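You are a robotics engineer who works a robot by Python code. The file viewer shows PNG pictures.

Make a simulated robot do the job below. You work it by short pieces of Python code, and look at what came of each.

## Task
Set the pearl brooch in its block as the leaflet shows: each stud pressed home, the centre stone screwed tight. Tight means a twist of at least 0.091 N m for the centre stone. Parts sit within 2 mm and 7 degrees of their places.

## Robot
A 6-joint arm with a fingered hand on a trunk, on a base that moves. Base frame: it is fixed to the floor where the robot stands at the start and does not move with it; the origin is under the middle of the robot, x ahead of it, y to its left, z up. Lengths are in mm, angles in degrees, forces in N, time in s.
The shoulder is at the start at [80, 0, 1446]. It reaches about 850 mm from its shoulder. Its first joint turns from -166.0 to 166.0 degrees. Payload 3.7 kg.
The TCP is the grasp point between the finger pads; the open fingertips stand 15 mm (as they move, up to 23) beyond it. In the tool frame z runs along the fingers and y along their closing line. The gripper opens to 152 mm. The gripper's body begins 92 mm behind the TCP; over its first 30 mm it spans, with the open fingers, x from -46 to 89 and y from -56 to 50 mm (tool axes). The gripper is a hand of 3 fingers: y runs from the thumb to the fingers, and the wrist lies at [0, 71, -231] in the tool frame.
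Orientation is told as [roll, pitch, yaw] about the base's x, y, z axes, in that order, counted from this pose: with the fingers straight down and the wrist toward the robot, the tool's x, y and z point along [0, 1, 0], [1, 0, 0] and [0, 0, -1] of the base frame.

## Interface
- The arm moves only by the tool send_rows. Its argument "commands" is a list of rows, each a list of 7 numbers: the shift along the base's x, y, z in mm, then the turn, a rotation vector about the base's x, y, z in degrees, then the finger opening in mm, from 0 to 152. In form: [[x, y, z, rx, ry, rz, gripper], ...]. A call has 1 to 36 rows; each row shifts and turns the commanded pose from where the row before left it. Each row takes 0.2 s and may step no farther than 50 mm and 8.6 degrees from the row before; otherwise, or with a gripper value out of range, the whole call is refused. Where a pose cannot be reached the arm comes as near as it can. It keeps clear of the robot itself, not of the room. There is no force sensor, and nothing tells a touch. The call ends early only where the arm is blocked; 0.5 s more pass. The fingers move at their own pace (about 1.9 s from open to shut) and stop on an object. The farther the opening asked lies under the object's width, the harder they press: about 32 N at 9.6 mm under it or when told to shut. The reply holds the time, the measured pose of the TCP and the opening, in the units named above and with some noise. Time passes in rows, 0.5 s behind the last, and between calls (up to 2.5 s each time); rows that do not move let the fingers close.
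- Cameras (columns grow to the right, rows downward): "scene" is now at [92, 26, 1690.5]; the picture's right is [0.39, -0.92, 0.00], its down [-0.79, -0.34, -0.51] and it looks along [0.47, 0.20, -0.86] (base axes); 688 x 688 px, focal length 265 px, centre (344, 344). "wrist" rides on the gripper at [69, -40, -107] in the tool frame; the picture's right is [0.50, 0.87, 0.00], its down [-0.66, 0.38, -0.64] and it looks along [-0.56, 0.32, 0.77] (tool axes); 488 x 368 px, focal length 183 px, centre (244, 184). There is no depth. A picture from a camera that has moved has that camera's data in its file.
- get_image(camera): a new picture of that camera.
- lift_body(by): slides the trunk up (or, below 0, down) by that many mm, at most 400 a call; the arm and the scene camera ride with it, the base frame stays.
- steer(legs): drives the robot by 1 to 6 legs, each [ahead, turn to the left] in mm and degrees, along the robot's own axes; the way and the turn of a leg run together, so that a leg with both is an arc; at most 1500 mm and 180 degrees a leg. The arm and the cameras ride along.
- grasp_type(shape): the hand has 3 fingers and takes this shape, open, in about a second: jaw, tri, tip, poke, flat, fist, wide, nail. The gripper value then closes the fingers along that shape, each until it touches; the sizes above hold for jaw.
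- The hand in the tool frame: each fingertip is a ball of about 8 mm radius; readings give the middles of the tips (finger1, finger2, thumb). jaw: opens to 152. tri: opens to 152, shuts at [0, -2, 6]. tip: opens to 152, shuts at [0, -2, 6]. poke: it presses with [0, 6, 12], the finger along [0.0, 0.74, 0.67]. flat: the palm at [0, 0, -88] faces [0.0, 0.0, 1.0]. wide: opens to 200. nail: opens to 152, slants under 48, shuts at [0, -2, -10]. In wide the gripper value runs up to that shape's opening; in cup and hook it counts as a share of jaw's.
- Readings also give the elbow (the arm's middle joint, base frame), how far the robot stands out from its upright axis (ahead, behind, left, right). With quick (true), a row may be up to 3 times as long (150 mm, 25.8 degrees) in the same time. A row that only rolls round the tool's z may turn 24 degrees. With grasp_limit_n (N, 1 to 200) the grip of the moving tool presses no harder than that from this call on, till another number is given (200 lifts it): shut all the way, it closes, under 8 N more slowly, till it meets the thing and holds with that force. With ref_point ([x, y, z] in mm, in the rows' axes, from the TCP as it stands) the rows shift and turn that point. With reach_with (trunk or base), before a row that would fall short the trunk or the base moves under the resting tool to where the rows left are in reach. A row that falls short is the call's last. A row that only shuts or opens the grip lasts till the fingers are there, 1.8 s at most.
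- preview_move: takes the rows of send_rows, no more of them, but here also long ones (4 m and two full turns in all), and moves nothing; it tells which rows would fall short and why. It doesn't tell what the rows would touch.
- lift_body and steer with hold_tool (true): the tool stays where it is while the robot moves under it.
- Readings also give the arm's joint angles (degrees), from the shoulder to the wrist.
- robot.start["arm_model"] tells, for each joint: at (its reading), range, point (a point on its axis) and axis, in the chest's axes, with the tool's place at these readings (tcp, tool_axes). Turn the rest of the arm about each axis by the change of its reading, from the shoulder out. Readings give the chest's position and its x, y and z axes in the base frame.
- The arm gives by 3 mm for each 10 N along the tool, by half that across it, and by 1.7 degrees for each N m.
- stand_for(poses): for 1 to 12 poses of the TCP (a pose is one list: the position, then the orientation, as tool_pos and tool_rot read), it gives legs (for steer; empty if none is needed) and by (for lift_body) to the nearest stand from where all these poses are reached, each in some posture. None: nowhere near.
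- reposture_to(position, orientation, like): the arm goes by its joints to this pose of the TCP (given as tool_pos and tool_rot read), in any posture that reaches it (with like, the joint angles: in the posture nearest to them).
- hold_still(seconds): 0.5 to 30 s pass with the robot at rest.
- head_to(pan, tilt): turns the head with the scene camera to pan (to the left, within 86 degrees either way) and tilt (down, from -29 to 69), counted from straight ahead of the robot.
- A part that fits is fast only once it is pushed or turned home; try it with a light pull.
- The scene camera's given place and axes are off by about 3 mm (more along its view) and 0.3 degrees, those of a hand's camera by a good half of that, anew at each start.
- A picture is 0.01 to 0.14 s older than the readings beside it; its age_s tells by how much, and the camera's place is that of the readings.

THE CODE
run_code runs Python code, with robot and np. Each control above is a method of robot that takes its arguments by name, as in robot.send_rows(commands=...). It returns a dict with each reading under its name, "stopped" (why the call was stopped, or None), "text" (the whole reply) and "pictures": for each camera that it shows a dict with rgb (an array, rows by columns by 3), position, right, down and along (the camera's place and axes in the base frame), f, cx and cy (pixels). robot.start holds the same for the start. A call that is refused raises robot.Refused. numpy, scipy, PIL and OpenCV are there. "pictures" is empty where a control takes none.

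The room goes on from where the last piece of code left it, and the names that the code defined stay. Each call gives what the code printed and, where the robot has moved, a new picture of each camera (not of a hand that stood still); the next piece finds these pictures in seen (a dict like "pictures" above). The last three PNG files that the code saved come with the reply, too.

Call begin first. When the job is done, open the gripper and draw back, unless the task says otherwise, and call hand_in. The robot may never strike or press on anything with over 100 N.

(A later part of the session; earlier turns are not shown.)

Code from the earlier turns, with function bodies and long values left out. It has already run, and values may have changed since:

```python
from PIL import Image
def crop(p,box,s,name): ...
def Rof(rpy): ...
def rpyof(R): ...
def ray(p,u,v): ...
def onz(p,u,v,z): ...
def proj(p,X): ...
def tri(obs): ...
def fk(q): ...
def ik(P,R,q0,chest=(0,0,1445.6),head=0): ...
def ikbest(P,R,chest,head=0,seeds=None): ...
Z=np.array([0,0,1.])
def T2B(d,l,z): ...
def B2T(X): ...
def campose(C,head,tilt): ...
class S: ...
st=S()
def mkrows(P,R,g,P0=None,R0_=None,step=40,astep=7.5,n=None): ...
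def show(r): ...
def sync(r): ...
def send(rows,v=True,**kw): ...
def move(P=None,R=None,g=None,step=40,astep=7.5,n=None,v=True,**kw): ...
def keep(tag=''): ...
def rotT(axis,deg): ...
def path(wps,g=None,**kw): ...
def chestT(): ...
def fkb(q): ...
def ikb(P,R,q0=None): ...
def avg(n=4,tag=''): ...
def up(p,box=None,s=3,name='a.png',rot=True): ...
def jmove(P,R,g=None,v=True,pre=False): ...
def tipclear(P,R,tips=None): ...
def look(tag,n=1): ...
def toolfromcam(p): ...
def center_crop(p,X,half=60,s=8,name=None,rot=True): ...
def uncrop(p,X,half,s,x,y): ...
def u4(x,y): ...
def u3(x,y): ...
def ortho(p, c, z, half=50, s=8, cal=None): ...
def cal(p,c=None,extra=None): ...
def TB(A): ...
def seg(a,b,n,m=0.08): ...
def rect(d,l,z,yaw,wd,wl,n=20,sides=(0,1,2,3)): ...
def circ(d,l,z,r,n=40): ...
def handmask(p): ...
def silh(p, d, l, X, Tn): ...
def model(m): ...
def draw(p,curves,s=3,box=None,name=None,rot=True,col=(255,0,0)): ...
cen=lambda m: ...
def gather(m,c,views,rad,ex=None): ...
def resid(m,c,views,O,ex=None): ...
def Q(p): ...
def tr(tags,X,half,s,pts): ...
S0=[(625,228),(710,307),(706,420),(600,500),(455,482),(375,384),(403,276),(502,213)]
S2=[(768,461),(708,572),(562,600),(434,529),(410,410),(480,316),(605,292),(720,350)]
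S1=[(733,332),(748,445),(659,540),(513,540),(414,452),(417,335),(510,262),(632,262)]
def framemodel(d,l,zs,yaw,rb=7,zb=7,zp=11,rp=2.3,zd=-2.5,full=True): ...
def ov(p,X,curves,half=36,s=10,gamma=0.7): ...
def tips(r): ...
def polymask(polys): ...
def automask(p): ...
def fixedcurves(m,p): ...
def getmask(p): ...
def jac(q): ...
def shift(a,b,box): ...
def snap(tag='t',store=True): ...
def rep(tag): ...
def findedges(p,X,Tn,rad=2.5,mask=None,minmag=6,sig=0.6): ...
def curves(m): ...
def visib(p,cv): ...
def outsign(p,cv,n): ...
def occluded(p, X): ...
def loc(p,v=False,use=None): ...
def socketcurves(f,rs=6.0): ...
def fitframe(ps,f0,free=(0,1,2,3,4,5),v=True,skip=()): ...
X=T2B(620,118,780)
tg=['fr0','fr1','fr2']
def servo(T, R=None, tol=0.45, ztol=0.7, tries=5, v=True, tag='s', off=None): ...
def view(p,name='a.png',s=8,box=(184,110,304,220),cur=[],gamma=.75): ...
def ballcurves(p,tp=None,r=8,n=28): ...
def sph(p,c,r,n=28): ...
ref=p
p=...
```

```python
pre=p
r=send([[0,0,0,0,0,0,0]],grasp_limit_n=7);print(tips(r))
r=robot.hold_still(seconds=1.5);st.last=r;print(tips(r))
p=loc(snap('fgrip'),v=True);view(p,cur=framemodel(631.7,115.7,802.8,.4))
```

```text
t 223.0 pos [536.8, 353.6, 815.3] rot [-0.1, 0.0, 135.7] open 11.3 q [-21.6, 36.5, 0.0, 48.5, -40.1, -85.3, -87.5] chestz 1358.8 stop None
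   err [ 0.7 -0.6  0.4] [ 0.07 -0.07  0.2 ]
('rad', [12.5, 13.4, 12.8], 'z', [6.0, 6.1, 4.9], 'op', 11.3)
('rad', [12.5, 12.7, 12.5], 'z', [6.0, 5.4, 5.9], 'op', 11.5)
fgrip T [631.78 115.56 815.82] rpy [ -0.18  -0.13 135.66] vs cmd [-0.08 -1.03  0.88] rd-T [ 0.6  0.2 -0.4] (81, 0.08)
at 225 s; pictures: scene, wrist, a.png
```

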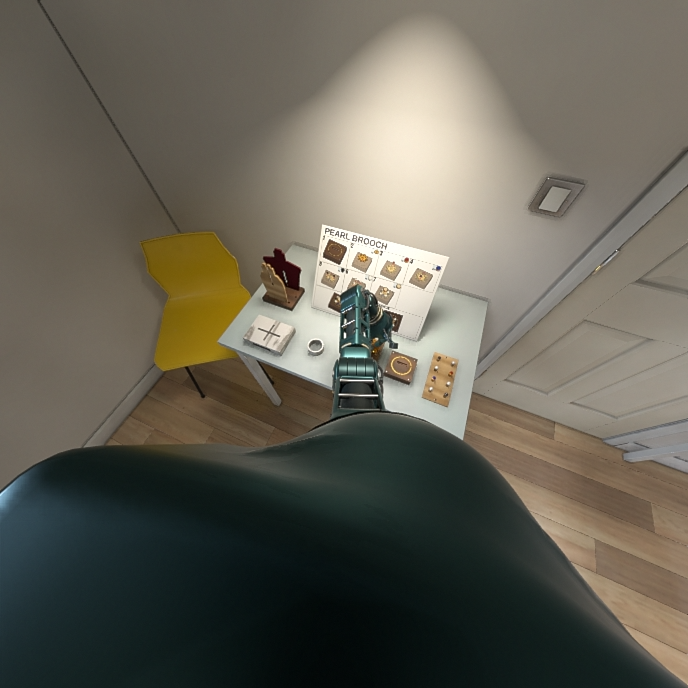

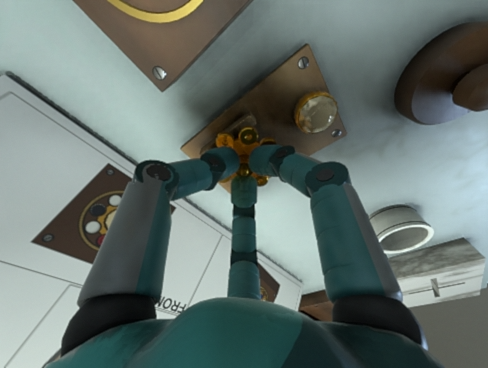

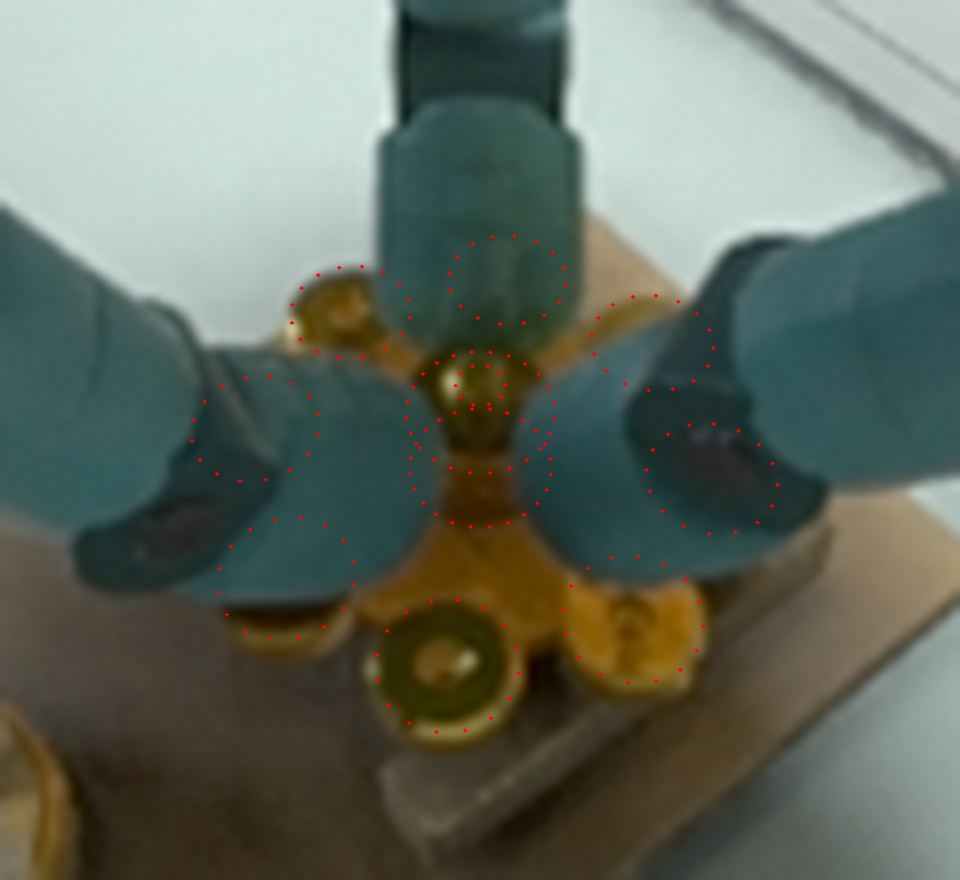

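```python
pg=p
FRT=pg['R'].T@(T2B(631.7,115.7,802.8)-pg['P']);print('frame in tool',FRT)
ims=[]
for dz in (4,10):
    r=move(st.P+Z*dz,n=4,v=False);p=loc(snap('flift'),v=True);print(tips(r))
    c_=B2T(p['P']+p['R']@FRT);ims.append(np.array(view(p,None,6,cur=framemodel(*c_,.4))))
    print(shift(pg,p,(236,124,262,146)))
Image.fromarray(np.hstack(ims)).save('a.png')
```

```text
frame in tool [ 0.06286283  0.13614384 13.01838895]
flift T [631.01 116.62 819.72] rpy [ -0.31  -0.1  135.7 ] vs cmd [-0.86  0.03  0.78] rd-T [ 1.1 -0.6 -0.1] (88, 0.1)
('rad', [12.5, 12.7, 12.5], 'z', [6.0, 5.4, 5.9], 'op', 11.4)
[-0.01091003  0.02948761]
flift T [630.94 115.55 829.03] rpy [ -0.23  -0.12 135.7 ] vs cmd [-0.92 -1.03  0.09] rd-T [ 1.4 -0.4 -0.2] (86, 0.08)
('rad', [10.7, 9.0, 11.2], 'z', [6.0, 6.0, 5.7], 'op', 4.8)
[-1.31802368 -7.24720001]
at 227 s; pictures: scene, wrist, a.png
```

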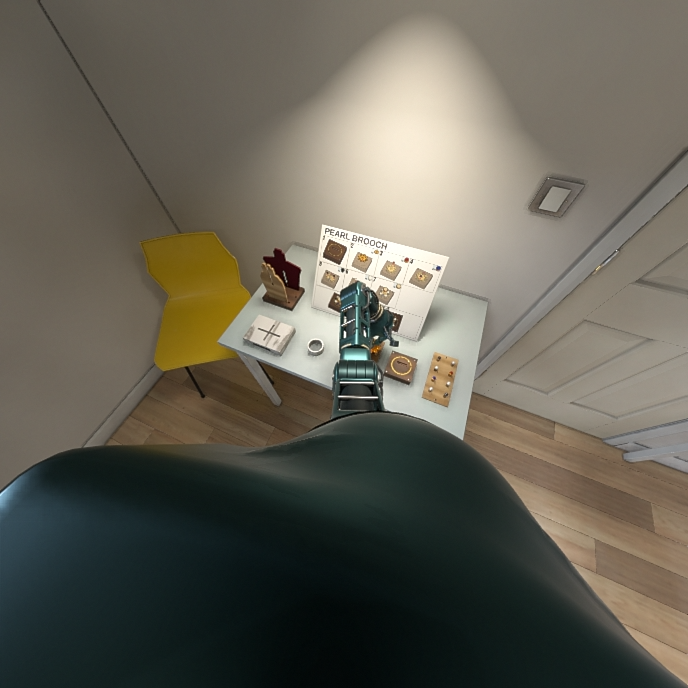

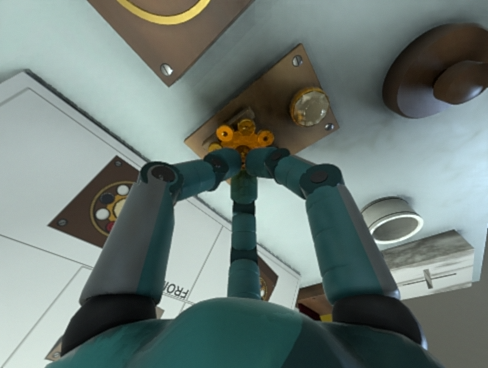

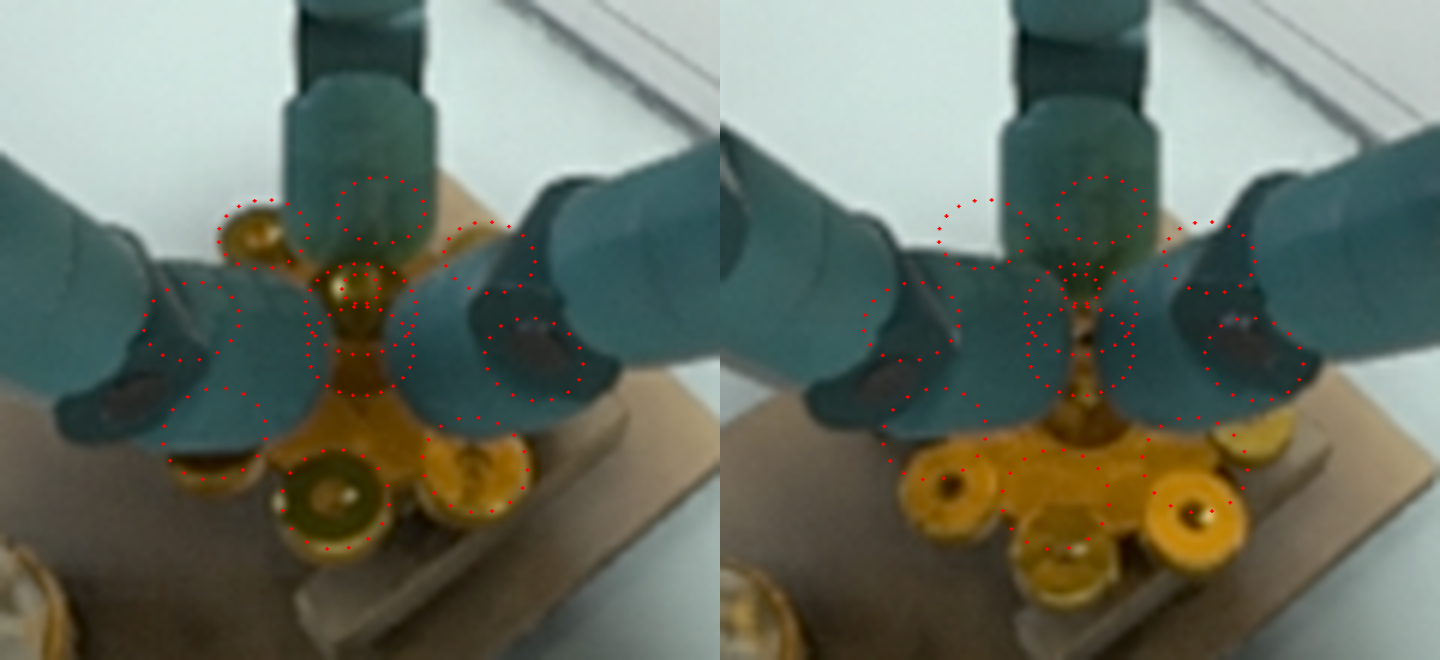

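```python
move(st.P+Z*10,v=False)
send([[0,0,0,0,0,0,100]],v=False,grasp_limit_n=200)
ps=[]
for yaw,z in ((135.5,838),(170,838),(110,838)):
    move(T2B(625,112,z),Rof([0,0,yaw]),v=False);ps.append(loc(look('fr',2),v=True));print(tipclear(st.P,st.R))
FR=fitframe(ps,[631.7,115.7,802.6,.4,22.6,6])
Image.fromarray(np.hstack([ov(p,[631.4,115.3,803],framemodel(*FR[:4]),36,7) for p in ps])).save('a.png')
```

```text
fr T [624.43 111.24 839.08] rpy [ -0.24  -0.03 135.68] vs cmd [-0.57 -0.76  1.08] rd-T [ 1.3 -1.4 -0.1] (130, 0.08)
(array([145.,  65.,  78.]), array([832., 832., 833.]))
fr T [624.18 110.5  838.51] rpy [ -0.13   0.07 170.16] vs cmd [-0.82 -1.5   0.51] rd-T [ 0.1 -0.1 -0.4] (118, 0.08)
(array([140.,  93.,  55.]), array([832., 832., 833.]))
fr T [623.84 111.77 838.74] rpy [ -0.06  -0.32 109.95] vs cmd [-1.16 -0.23  0.74] rd-T [ 1.2 -0.6  0.8] (165, 0.06)
(array([137.,  51., 100.]), array([832., 832., 833.]))
frame [631.23 114.86 802.87   0.41  22.52   5.99] 366 0.26
at 235 s; pictures: scene, wrist, a.png
```

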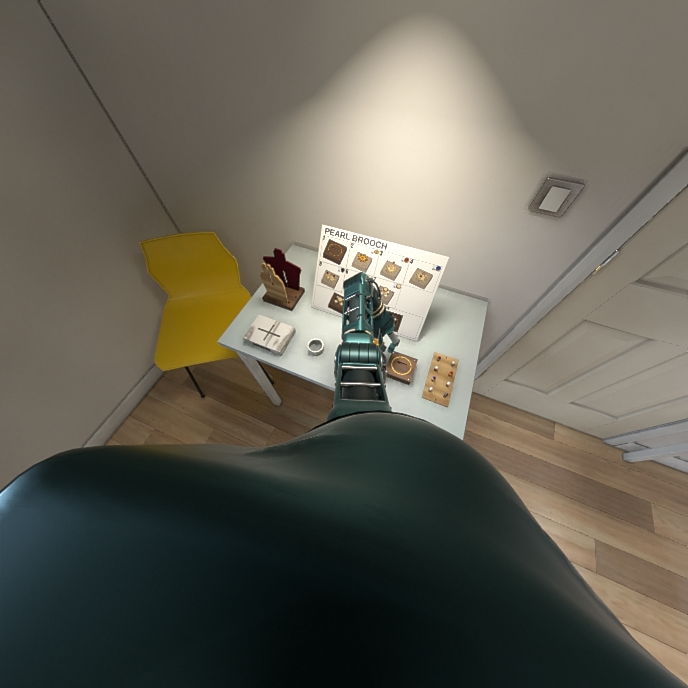

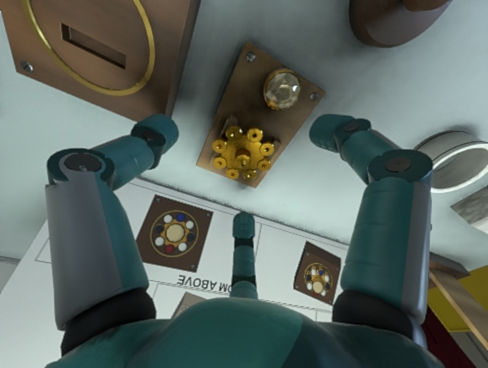

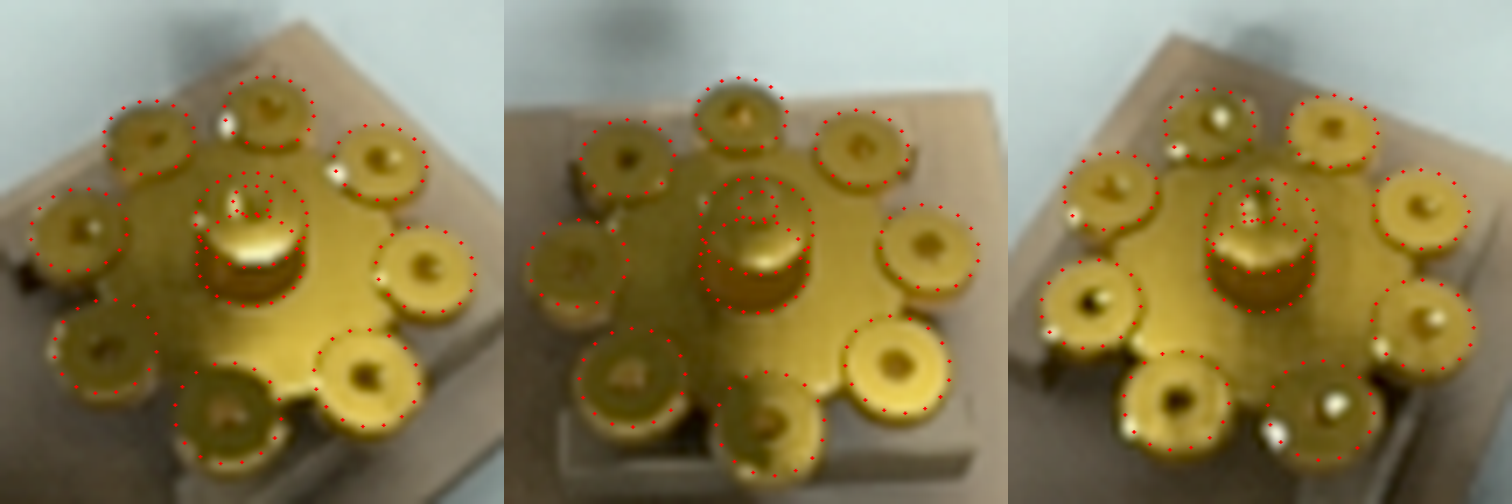

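```python
move(T2B(605,112,855),Rof([0,0,135.5]),v=False)
r=robot.grasp_type(shape='nail');st.g=152;st.last=r
send([[0,0,0,0,0,0,24]],v=False);r=robot.hold_still(seconds=1.5);st.last=r;print(tips(r))
move(T2B(631.3,115,840),v=False)
move(T2B(631.3,115,812),v=False,step=10)
p=servo([631.2,115.0,812]);ref=p
ims=[np.array(view(p,None,6,cur=ballcurves(p)))]
for dz in (3,2,1.5,1.5):
    r=move(st.P-Z*dz,n=2,v=False);p=loc(snap('fg'),v=True);print(tips(r))
ims.append(np.array(view(p,None,6)));Image.fromarray(np.hstack(ims)).save('a.png')
```

```text
('rad', [19.2, 20.8, 19.5], 'z', [-10.3, -10.1, -10.6], 'op', 23.7)
  servo 0 at [629.4  113.48 814.47] err [ 1.8   1.52 -2.47] rpy [ -0.18  -0.15 135.68] (71, 0.06)
  servo 1 at [631.02 115.45 810.81] err [ 0.18 -0.45  1.19] rpy [ -0.05  -0.08 135.69] (77, 0.09)
  servo 2 at [631.2  115.5  811.28] err [-0.   -0.5   0.72] rpy [ -0.11  -0.11 135.69] (78, 0.09)
  servo 3 at [631.69 114.66 812.23] err [-0.49  0.34 -0.23] rpy [ -0.13  -0.17 135.7 ] (75, 0.08)
  servo 4 at [631.58 114.56 812.07] err [-0.38  0.44 -0.07] rpy [ -0.13  -0.17 135.7 ] (77, 0.08)
  servo 5 at [631.39 115.48 812.  ] err [-0.19 -0.48 -0.  ] rpy [ -0.04  -0.19 135.66] (75, 0.07)
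fg T [631.67 115.17 808.42] rpy [ -0.09  -0.1  135.63] vs cmd [-0.87 -1.21  0.59] rd-T [ 1.7 -1.   0.5] (76, 0.1)
('rad', [19.2, 20.8, 19.5], 'z', [-10.3, -10.1, -10.6], 'op', 23.7)
fg T [631.65 115.59 806.59] rpy [ -0.12  -0.13 135.6 ] vs cmd [-0.89 -0.79  0.77] rd-T [ 1.1 -0.8  0.1] (73, 0.13)
('rad', [19.2, 20.8, 19.5], 'z', [-10.3, -10.1, -10.6], 'op', 23.7)
fg T [631.65 115.69 804.74] rpy [ -0.12  -0.16 135.67] vs cmd [-0.89 -0.69  0.42] rd-T [ 0.9  0.1 -0. ] (72, 0.08)
('rad', [19.2, 20.8, 19.5], 'z', [-10.3, -10.1, -10.6], 'op', 23.7)
fg T [631.72 115.71 803.42] rpy [ -0.05  -0.13 135.66] vs cmd [-0.82 -0.67  0.59] rd-T [ 1.1 -0.3 -1. ] (72, 0.11)
('rad', [19.2, 20.8, 19.5], 'z', [-10.3, -10.1, -10.6], 'op', 23.7)
at 249 s; pictures: scene, wrist, a.png
```

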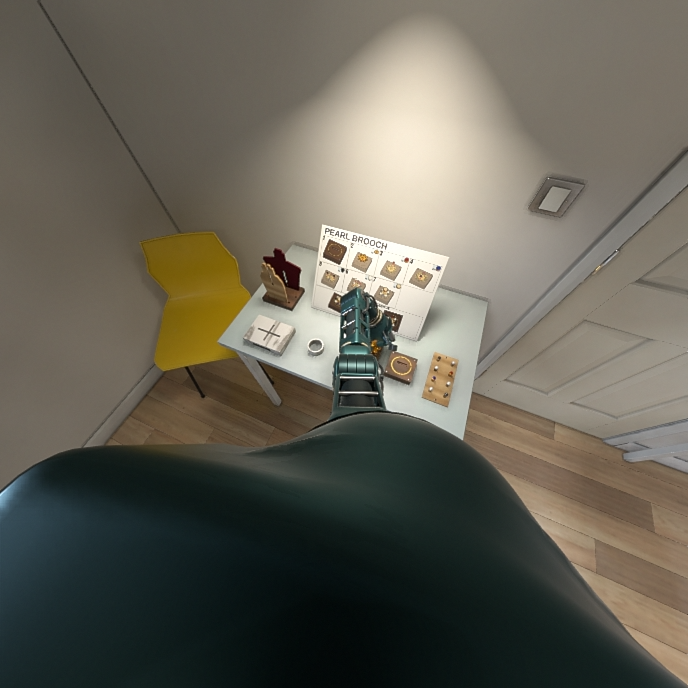

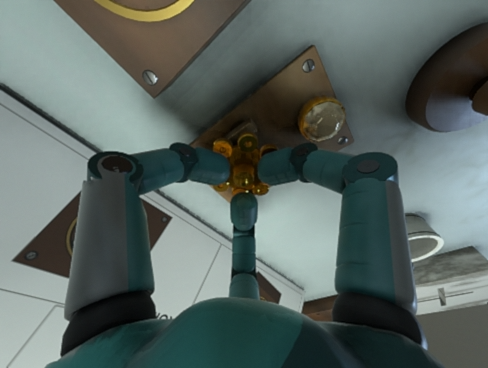

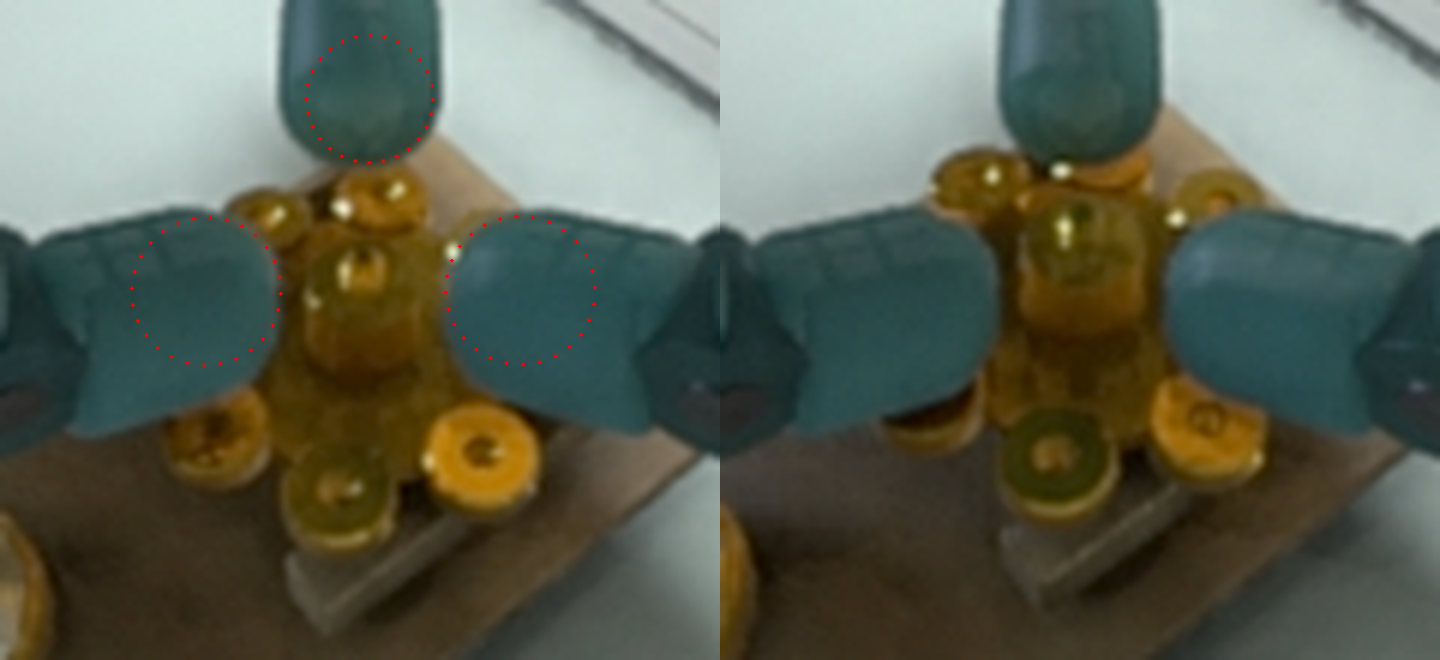

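```python
t0=np.array(st.last['fingertips']);ref=p
for k in range(4):
    r=move(st.P-Z*1.2,n=2,v=False);p=loc(snap('fg'),v=True);print(tips(r),shift(ref,p,(228,200,260,228)).round(2),shift(ref,p,(176,146,215,182)).round(2),shift(ref,p,(274,146,312,182)).round(2))
    if np.abs(np.array(r['fingertips'])-t0).max()>.25 or p['T'][2]-B2T(st.P)[2]>1.8: break
view(p)
```

```text
fg T [631.69 115.12 802.66] rpy [ -0.11  -0.05 135.61] vs cmd [-0.85 -1.26  1.03] rd-T [ 0.4 -0.6 -0.5] (72, 0.11)
('rad', [19.2, 20.8, 19.5], 'z', [-10.3, -10.1, -10.6], 'op', 23.7) [ 0.01 -0.05] [ 0.06 -0.03] [-0.02  0.07]
fg T [631.89 115.41 801.63] rpy [ -0.2   -0.14 135.68] vs cmd [-0.65 -0.97  1.2 ] rd-T [ 1.9 -0.3 -1.1] (71, 0.07)
('rad', [19.2, 20.8, 19.5], 'z', [-10.3, -10.1, -10.6], 'op', 23.7) [ 0.   -0.01] [ 0.06 -0.03] [-0.01  0.07]
fg T [631.84 115.36 800.21] rpy [ -0.11  -0.17 135.76] vs cmd [-0.7  -1.02  0.98] rd-T [ 1.1 -0.1 -0.4] (64, 0.09)
('rad', [19.2, 20.8, 19.5], 'z', [-10.3, -10.1, -10.6], 'op', 23.7) [0.01 0.01] [ 0.05 -0.02] [-0.02  0.1 ]
fg T [631.93 114.01 799.48] rpy [ -0.03  -0.1  135.64] vs cmd [-0.61 -2.37  1.46] rd-T [0.9 0.7 0.1] (63, 0.05)
('rad', [19.2, 20.8, 19.5], 'z', [-10.3, -10.1, -10.6], 'op', 23.7) [0.01 0.05] [0.03 0.02] [-0.03  0.12]
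at 251 s; pictures: scene, wrist, a.png
```

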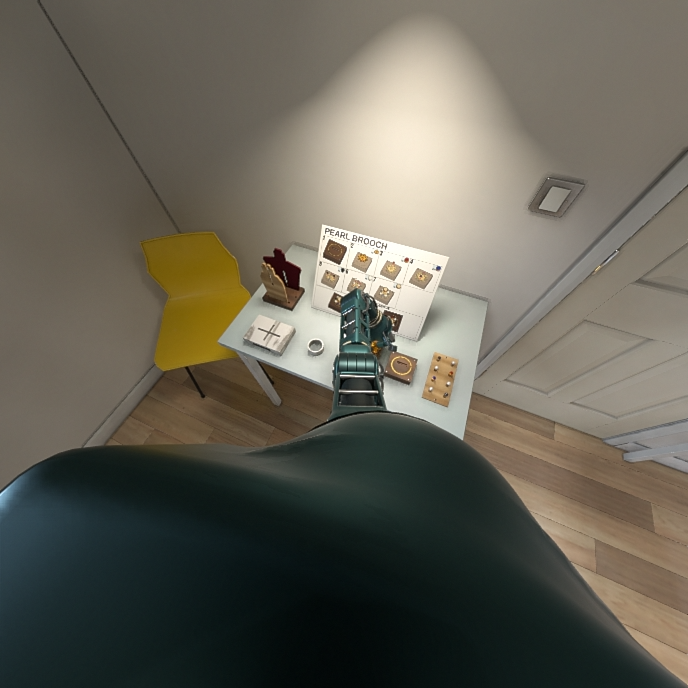

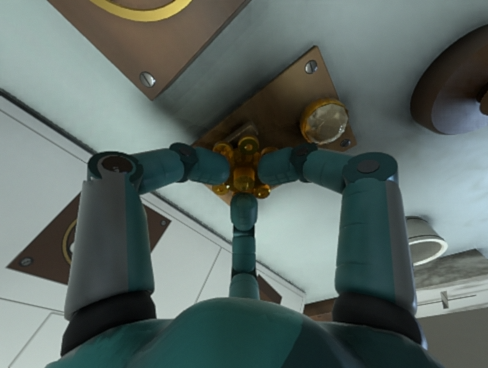

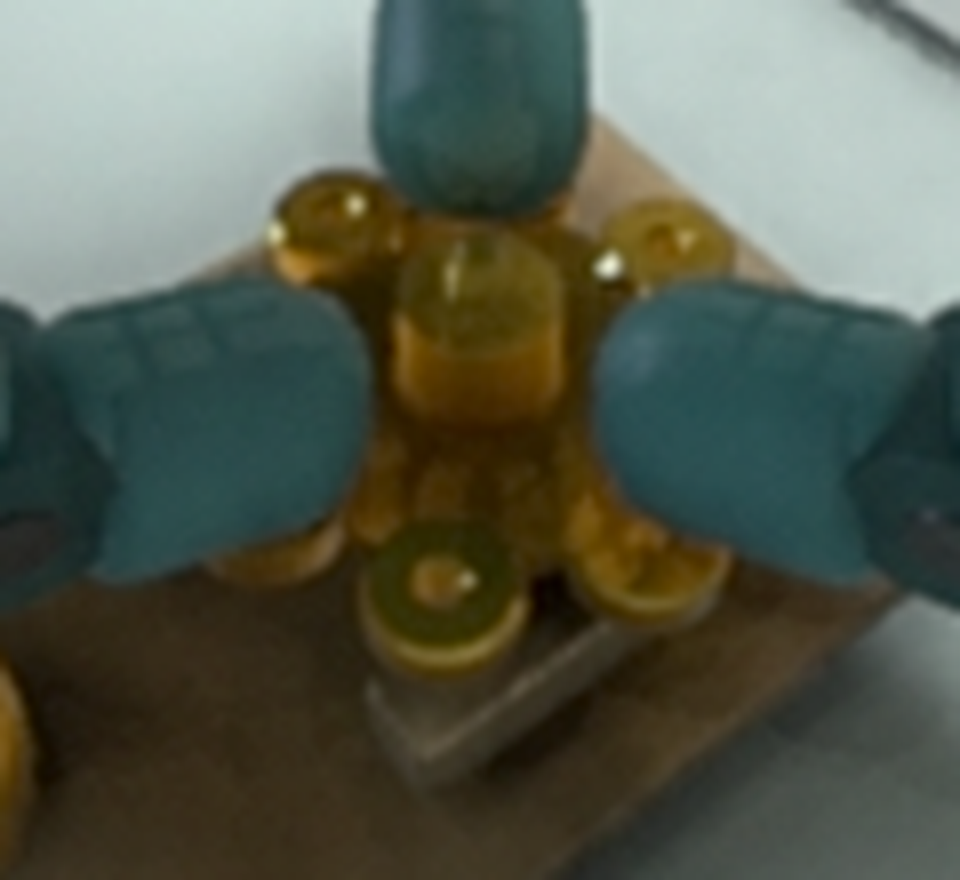

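```python
for k in range(3):
    r=move(st.P-Z*1.1,n=2,v=False);p=loc(snap('fg'),v=True);print(tips(r),shift(ref,p,(228,200,260,228)).round(2),shift(ref,p,(176,146,215,182)).round(2),shift(ref,p,(274,146,312,182)).round(2))
    if np.abs(np.array(r['fingertips'])-t0).max()>.25 or p['T'][2]-B2T(st.P)[2]>2.0: break
view(p)
```

```text
fg T [631.64 115.49 799.08] rpy [ -0.17  -0.15 135.62] vs cmd [-0.9  -0.89  2.15] rd-T [ 0.  -1.2 -1.2] (72, 0.1)
('rad', [19.2, 20.8, 19.5], 'z', [-10.3, -10.1, -10.6], 'op', 24.0) [0.03 0.22] [0.11 0.09] [-0.02  0.27]
at 252 s; pictures: scene, wrist, a.png
```

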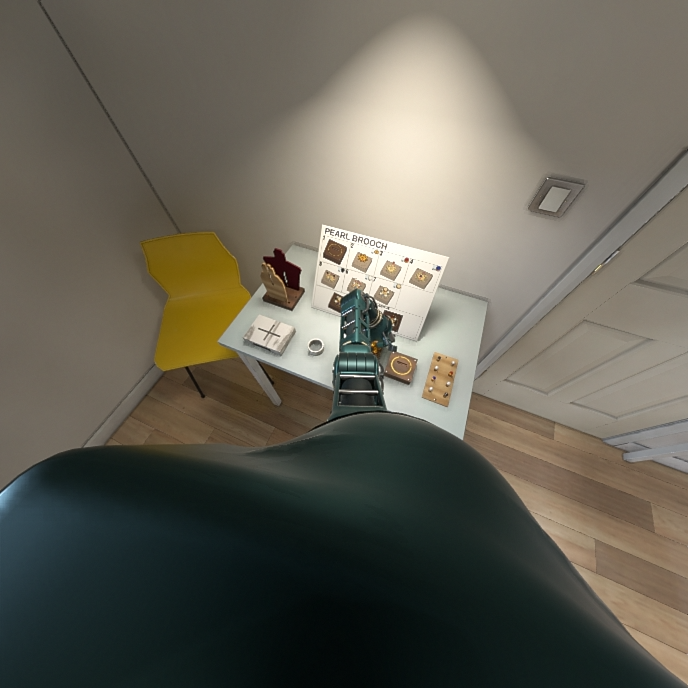

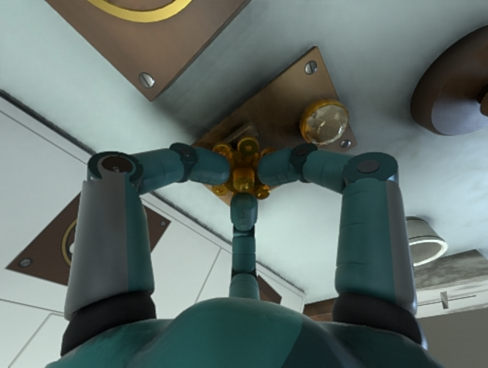

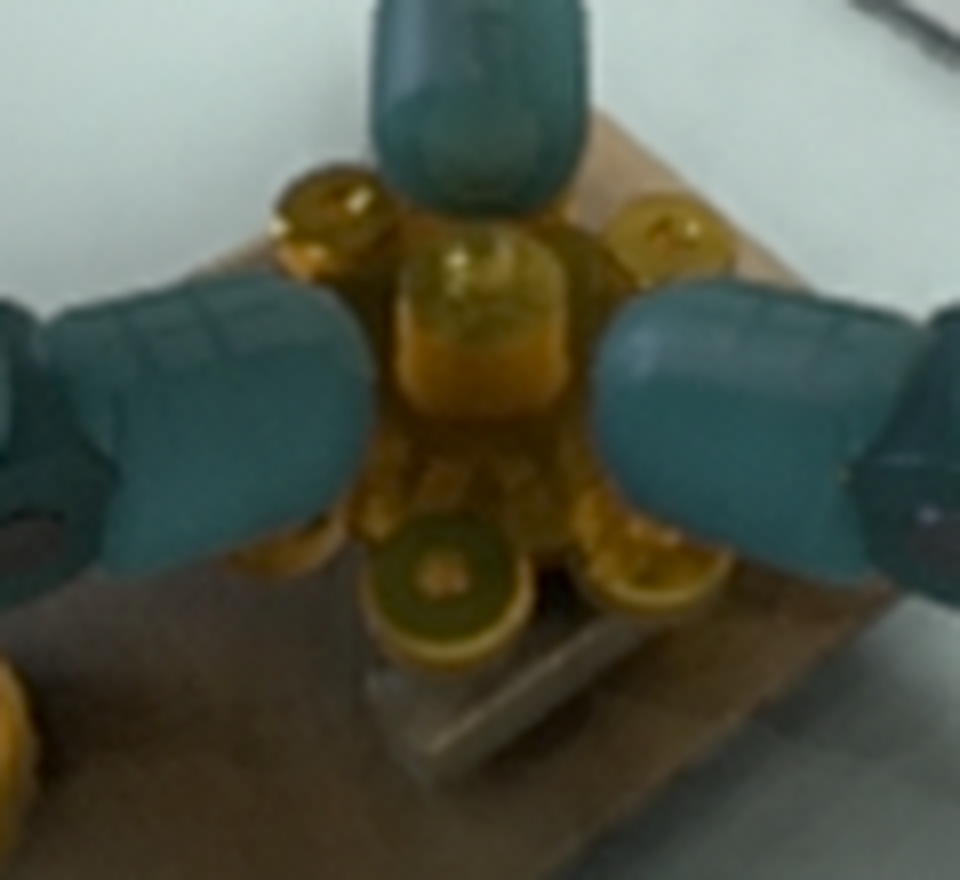

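```python
r=send([[0,0,-0.7,0,0,0,24]],v=False)
r=send([[0,0,0,0,0,0,0]],grasp_limit_n=6,v=False);print(tips(r))
r=robot.hold_still(seconds=1.5);st.last=r;print(tips(r))
pg=loc(snap('fgrip'),v=True);ims=[np.array(view(pg,None,6,cur=framemodel(631.2,114.9,802.8,.4)))]
BOX=(236,132,262,154)
r=move(st.P+Z*4.5,n=3,v=False);p=loc(snap('fl'),v=True);print(tips(r),shift(pg,p,BOX).round(2))
for k in range(3):
    r=send([[0,0,2,0,0,0,0],[0,0,-2,0,0,0,0],[1.5,0,0,0,0,0,0],[-1.5,0,0,0,0,0,0]]*2,v=False);p=loc(snap('fl'),v=True);print(tips(r),shift(pg,p,BOX).round(2))
ims.append(np.array(view(p,None,6)));Image.fromarray(np.hstack(ims)).save('a.png')
```

```text
('rad', [14.8, 14.2, 14.1], 'z', [-9.9, -10.2, -10.0], 'op', 12.2)
('rad', [13.9, 11.5, 14.4], 'z', [-10.5, -11.6, -11.3], 'op', 11.6)
fgrip T [631.93 115.63 798.3 ] rpy [ -0.08  -0.22 135.65] vs cmd [-0.62 -0.75  2.07] rd-T [ 0.8 -0.6 -0.4] (69, 0.06)
fl T [631.42 115.54 801.23] rpy [ -0.09  -0.13 135.67] vs cmd [-1.12 -0.84  0.51] rd-T [ 0.6 -0.4  0.4] (70, 0.09)
('rad', [14.2, 11.5, 14.4], 'z', [-10.5, -11.6, -11.3], 'op', 11.5) [-0.16 -0.3 ]
fl T [631.3  115.61 801.43] rpy [ -0.12  -0.12 135.66] vs cmd [-1.24 -0.77  0.7 ] rd-T [ 0.5 -0.4  0.5] (70, 0.08)
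('rad', [14.2, 11.5, 14.4], 'z', [-10.5, -11.6, -11.3], 'op', 11.5) [-0.28 -0.14]
fl T [631.8  115.13 801.74] rpy [ -0.11  -0.12 135.66] vs cmd [-0.74 -1.25  1.01] rd-T [ 0.6 -0.5  0.4] (70, 0.08)
('rad', [14.2, 11.5, 14.0], 'z', [-10.5, -11.6, -9.1], 'op', 11.5) [-0.4  -0.31]
fl T [631.92 115.08 800.88] rpy [ -0.14  -0.12 135.63] vs cmd [-0.62 -1.3   0.15] rd-T [ 1.4  0.5 -0.1] (70, 0.09)
('rad', [14.2, 11.2, 14.0], 'z', [-10.5, -9.5, -10.6], 'op', 11.3) [-0.37 -0.2 ]
at 262 s; pictures: scene, wrist, a.png
```

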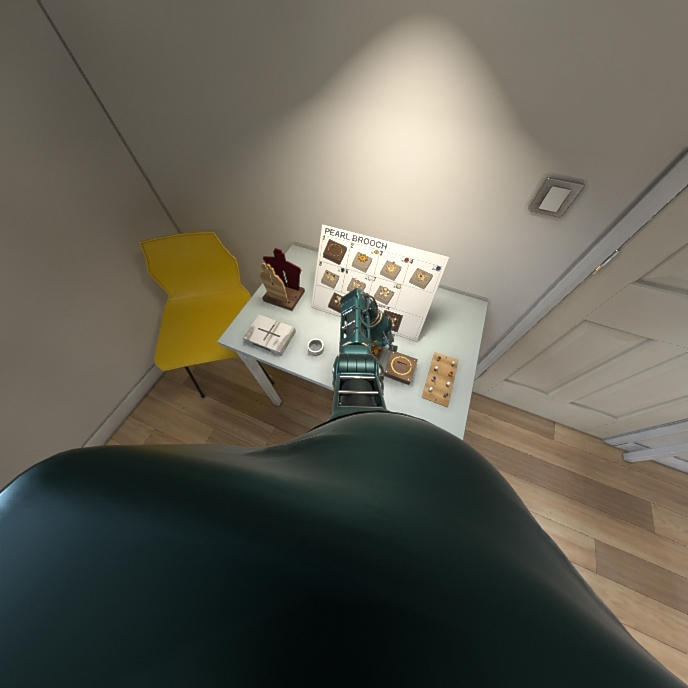

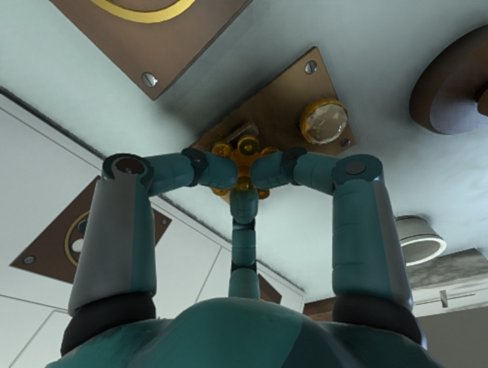

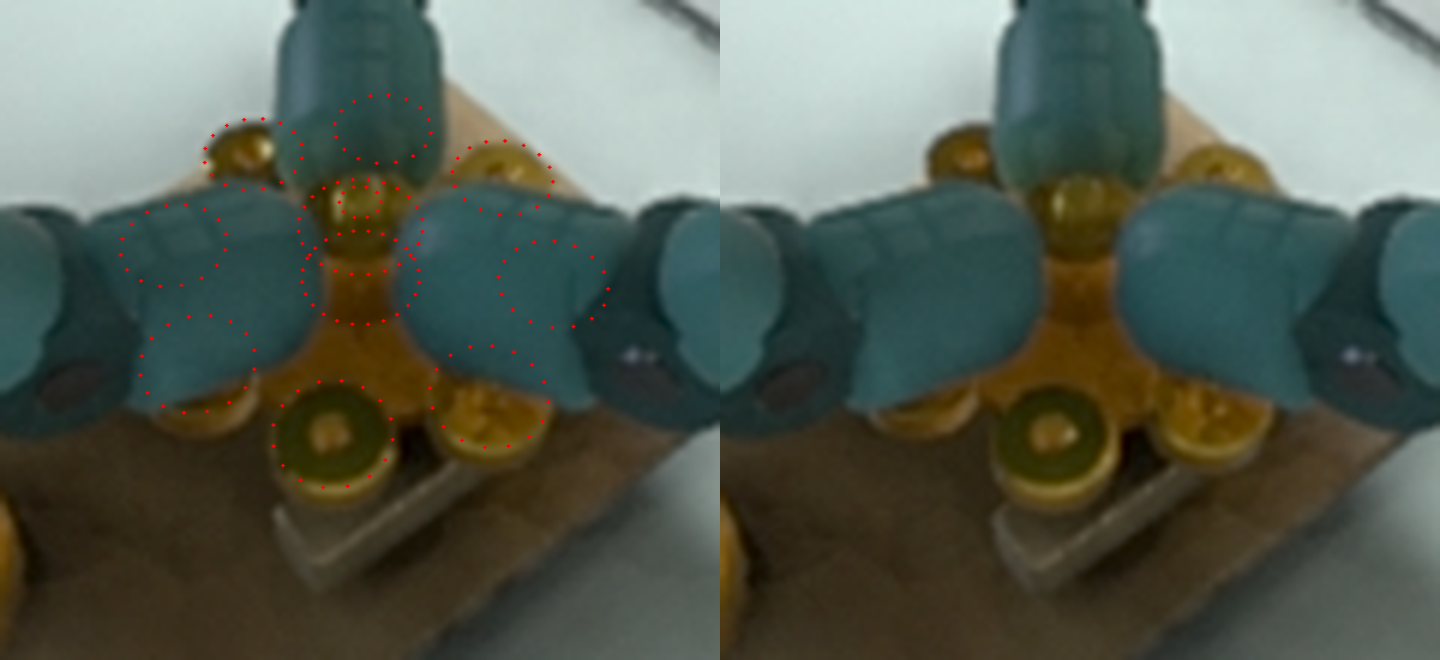

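```python
p1=p
def chk(tag='fl'):
    p=loc(snap(tag));print(p['T'].round(1),tips(st.last),shift(p1,p,BOX).round(2),shift(p1,p,(236,176,252,192)).round(2));return p
for k in range(3):
    st.last=robot.hold_still(seconds=3);p=chk()
for k in range(3):
    send([[0,0,3,0,0,0,0],[0,0,-3,0,0,0,0]]*3,v=False);p=chk()
view(p)
```

```text
[631.8 115.1 800.8] ('rad', [14.2, 11.6, 14.0], 'z', [-11.2, -10.9, -10.6], 'op', 11.8) [-0.02  0.04] [-0.41  0.13]
[631.8 115.  800.8] ('rad', [14.2, 11.6, 14.0], 'z', [-11.2, -10.9, -10.6], 'op', 11.8) [-0.03  0.05] [-0.45  0.1 ]
[631.8 115.1 800.8] ('rad', [14.4, 12.1, 14.0], 'z', [-9.9, -9.5, -10.6], 'op', 11.4) [-0.03 -0.15] [ 0.   -0.02]
[631.6 116.1 800.8] ('rad', [14.0, 11.9, 14.0], 'z', [-11.4, -11.4, -10.6], 'op', 11.6) [-0.09 -0.13] [ 0.01 -0.08]
[631.9 115.2 801.7] ('rad', [14.0, 11.9, 14.0], 'z', [-11.4, -11.4, -10.6], 'op', 11.6) [-0.05 -0.15] [-0.   -0.06]
[632.5 115.5 801.4] ('rad', [13.7, 11.7, 14.0], 'z', [-9.6, -10.6, -10.6], 'op', 11.3) [-0.09 -0.27] [ 0.02 -0.09]
at 276 s; pictures: scene, wrist, a.png
```

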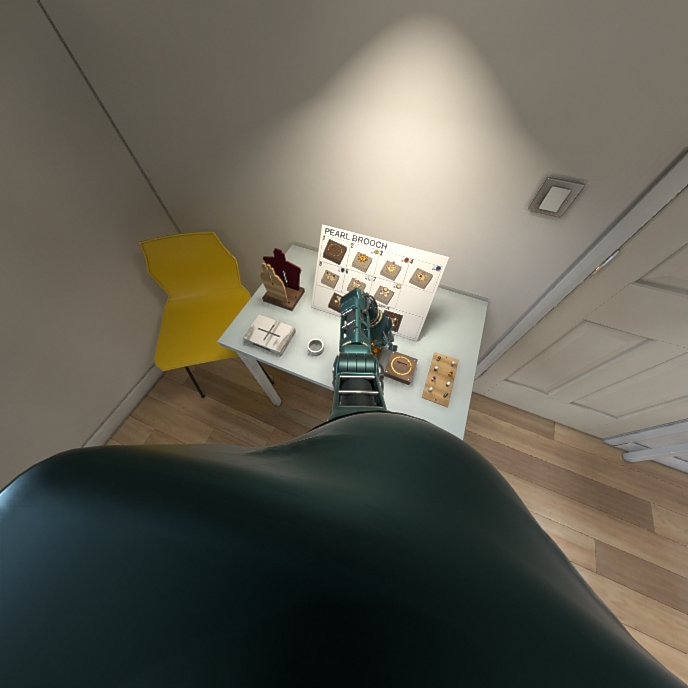

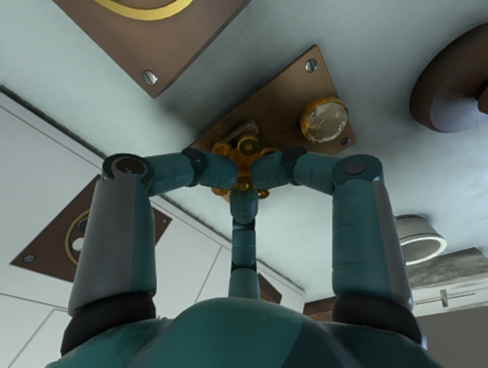

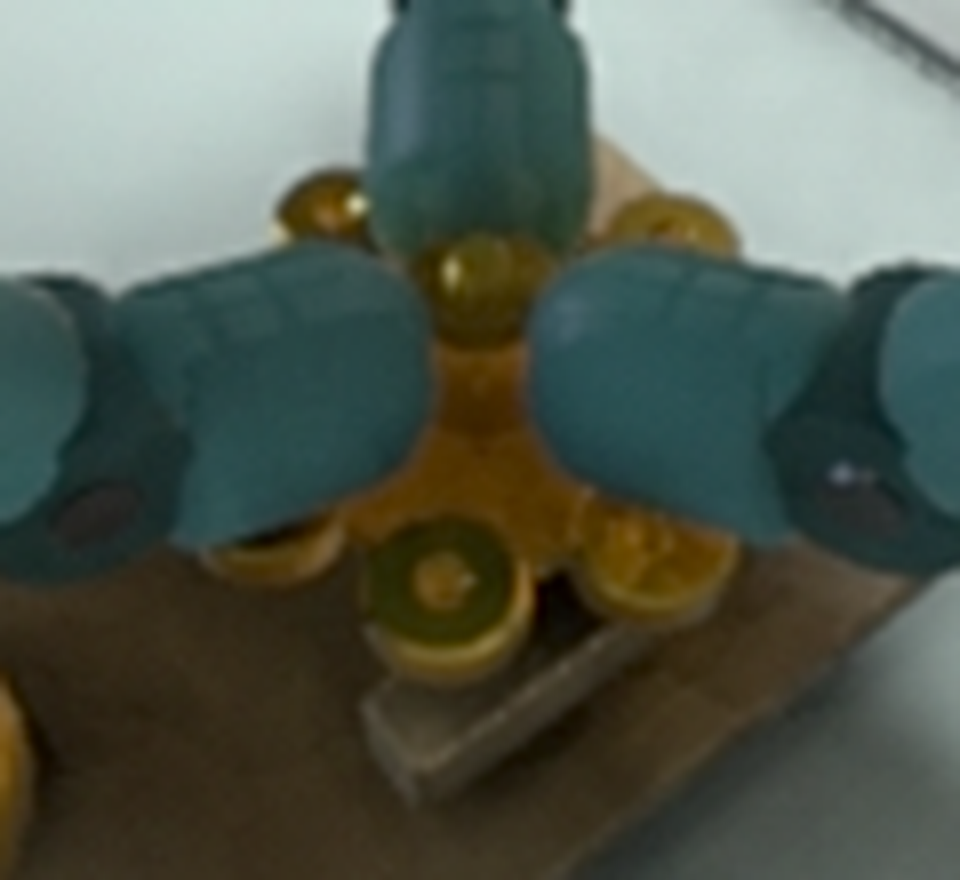

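```python
move(st.P+Z*24,n=6,v=False);p=chk()
assert st.last['opening']>10
move(st.P+TB([592.2-631.3,0.5-115,0]),n=12,v=False);p=chk()
def fitheld(p,f0,v=True):
    return fitframe([p],f0,free=(0,1,3),v=v)
zoff=802.8-pg['T'][2]-0.3
f=fitheld(p,[p['T'][0]-.7,p['T'][1]-.7,p['T'][2]+zoff,.4,22.55,6]);print('off',f[:3]-p['T'])
view(p,cur=framemodel(*f[:4],full=False))
```

```text
[631.8 115.1 825.2] ('rad', [13.7, 11.7, 13.6], 'z', [-9.6, -10.6, -10.0], 'op', 11.3) [-0.45 -0.38] [-0.17 -0.29]
[592.6   0.2 824.9] ('rad', [14.5, 11.7, 13.6], 'z', [-10.5, -10.4, -10.0], 'op', 11.5) [-0.29  0.1 ] [-0.07 -0.46]
frame [592.55  -0.48 829.11  -0.35  22.55   6.  ] 23 0.18
off [-0.01299777 -0.69987336  4.20296003]
at 280 s; pictures: scene, wrist, a.png
```

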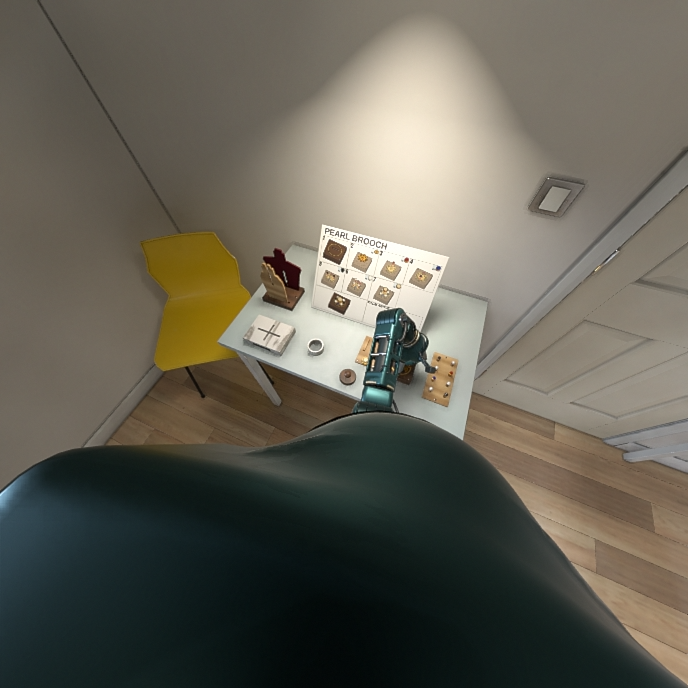

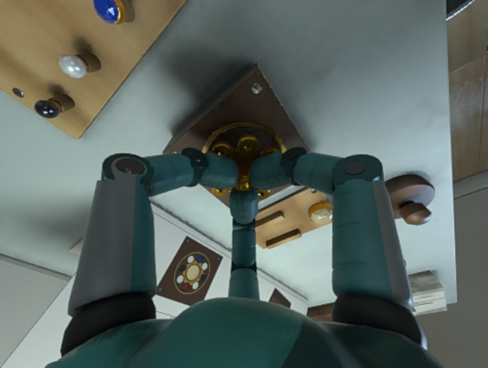

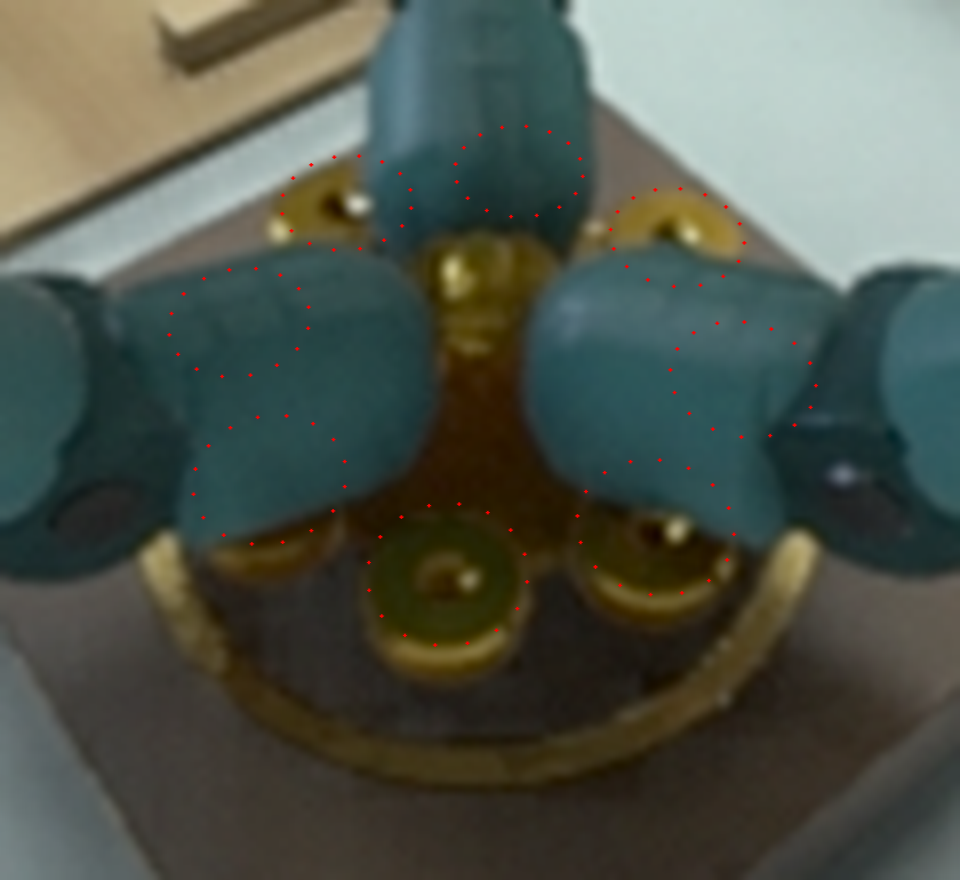

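```python
move(st.P+TB([0,.8,-6]),n=3,v=False)
p=servo([592.45,1.15,819],ztol=1.0,tol=.4);p1=p
for k in range(6):
    move(st.P-Z*1.4,n=2,v=False);p=chk();lag=p['T'][2]-B2T(st.P)[2];print('   lag',lag.round(2))
    if abs(shift(p1,p,BOX)[1])>.7 or lag>2.4: break
view(p,cur=framemodel(592.2,.5,816.6,.33,full=False))
```

```text
servo 0 at [591.52   1.2  819.16] err [ 0.93 -0.05 -0.16] rpy [ -0.21  -0.13 135.64] (101, 0.06)
  servo 1 at [592.92   1.91 819.08] err [-0.47 -0.76 -0.08] rpy [ -0.14  -0.1  135.62] (102, 0.07)
  servo 2 at [592.33   0.37 818.67] err [0.12 0.78 0.33] rpy [ -0.11  -0.16 135.68] (98, 0.07)
  servo 3 at [592.32   0.38 818.51] err [0.13 0.77 0.49] rpy [ -0.1   -0.15 135.67] (96, 0.08)
  servo 4 at [592.95   1.74 819.12] err [-0.5  -0.59 -0.12] rpy [ -0.13  -0.13 135.67] (106, 0.11)
  servo 5 at [592.05   1.36 819.7 ] err [ 0.4  -0.21 -0.7 ] rpy [ -0.1   -0.15 135.7 ] (103, 0.06)
[592.2   1.5 818.5] ('rad', [12.8, 11.5, 13.6], 'z', [-10.7, -11.5, -10.0], 'op', 11.4) [0.09 0.04] [-0.04  0.15]
   lag 0.8
[592.4   1.5 817. ] ('rad', [13.8, 11.5, 13.6], 'z', [-10.4, -11.5, -10.0], 'op', 11.4) [ 0.14 -0.03] [-0.   -0.12]
   lag 0.7
[592.7   1.6 815.4] ('rad', [13.4, 11.5, 13.6], 'z', [-10.9, -11.5, -10.0], 'op', 11.4) [0.14 0.  ] [0.01 0.05]
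   lag 0.53
[592.5   1.4 814.2] ('rad', [14.0, 11.6, 13.6], 'z', [-10.7, -9.7, -10.0], 'op', 11.3) [0.06 0.11] [-0.02 -0.03]
   lag 0.69
[592.1   2.  812.7] ('rad', [14.0, 11.6, 13.6], 'z', [-10.7, -9.7, -10.0], 'op', 11.3) [-0.32  0.03] [-0.06  0.08]
   lag 0.63
[592.2   2.  811.2] ('rad', [13.9, 11.6, 13.6], 'z', [-11.1, -9.7, -10.0], 'op', 11.1) [-0.19  0.1 ] [-0.27  0.18]
   lag 0.56
at 292 s; pictures: scene, wrist, a.png
```

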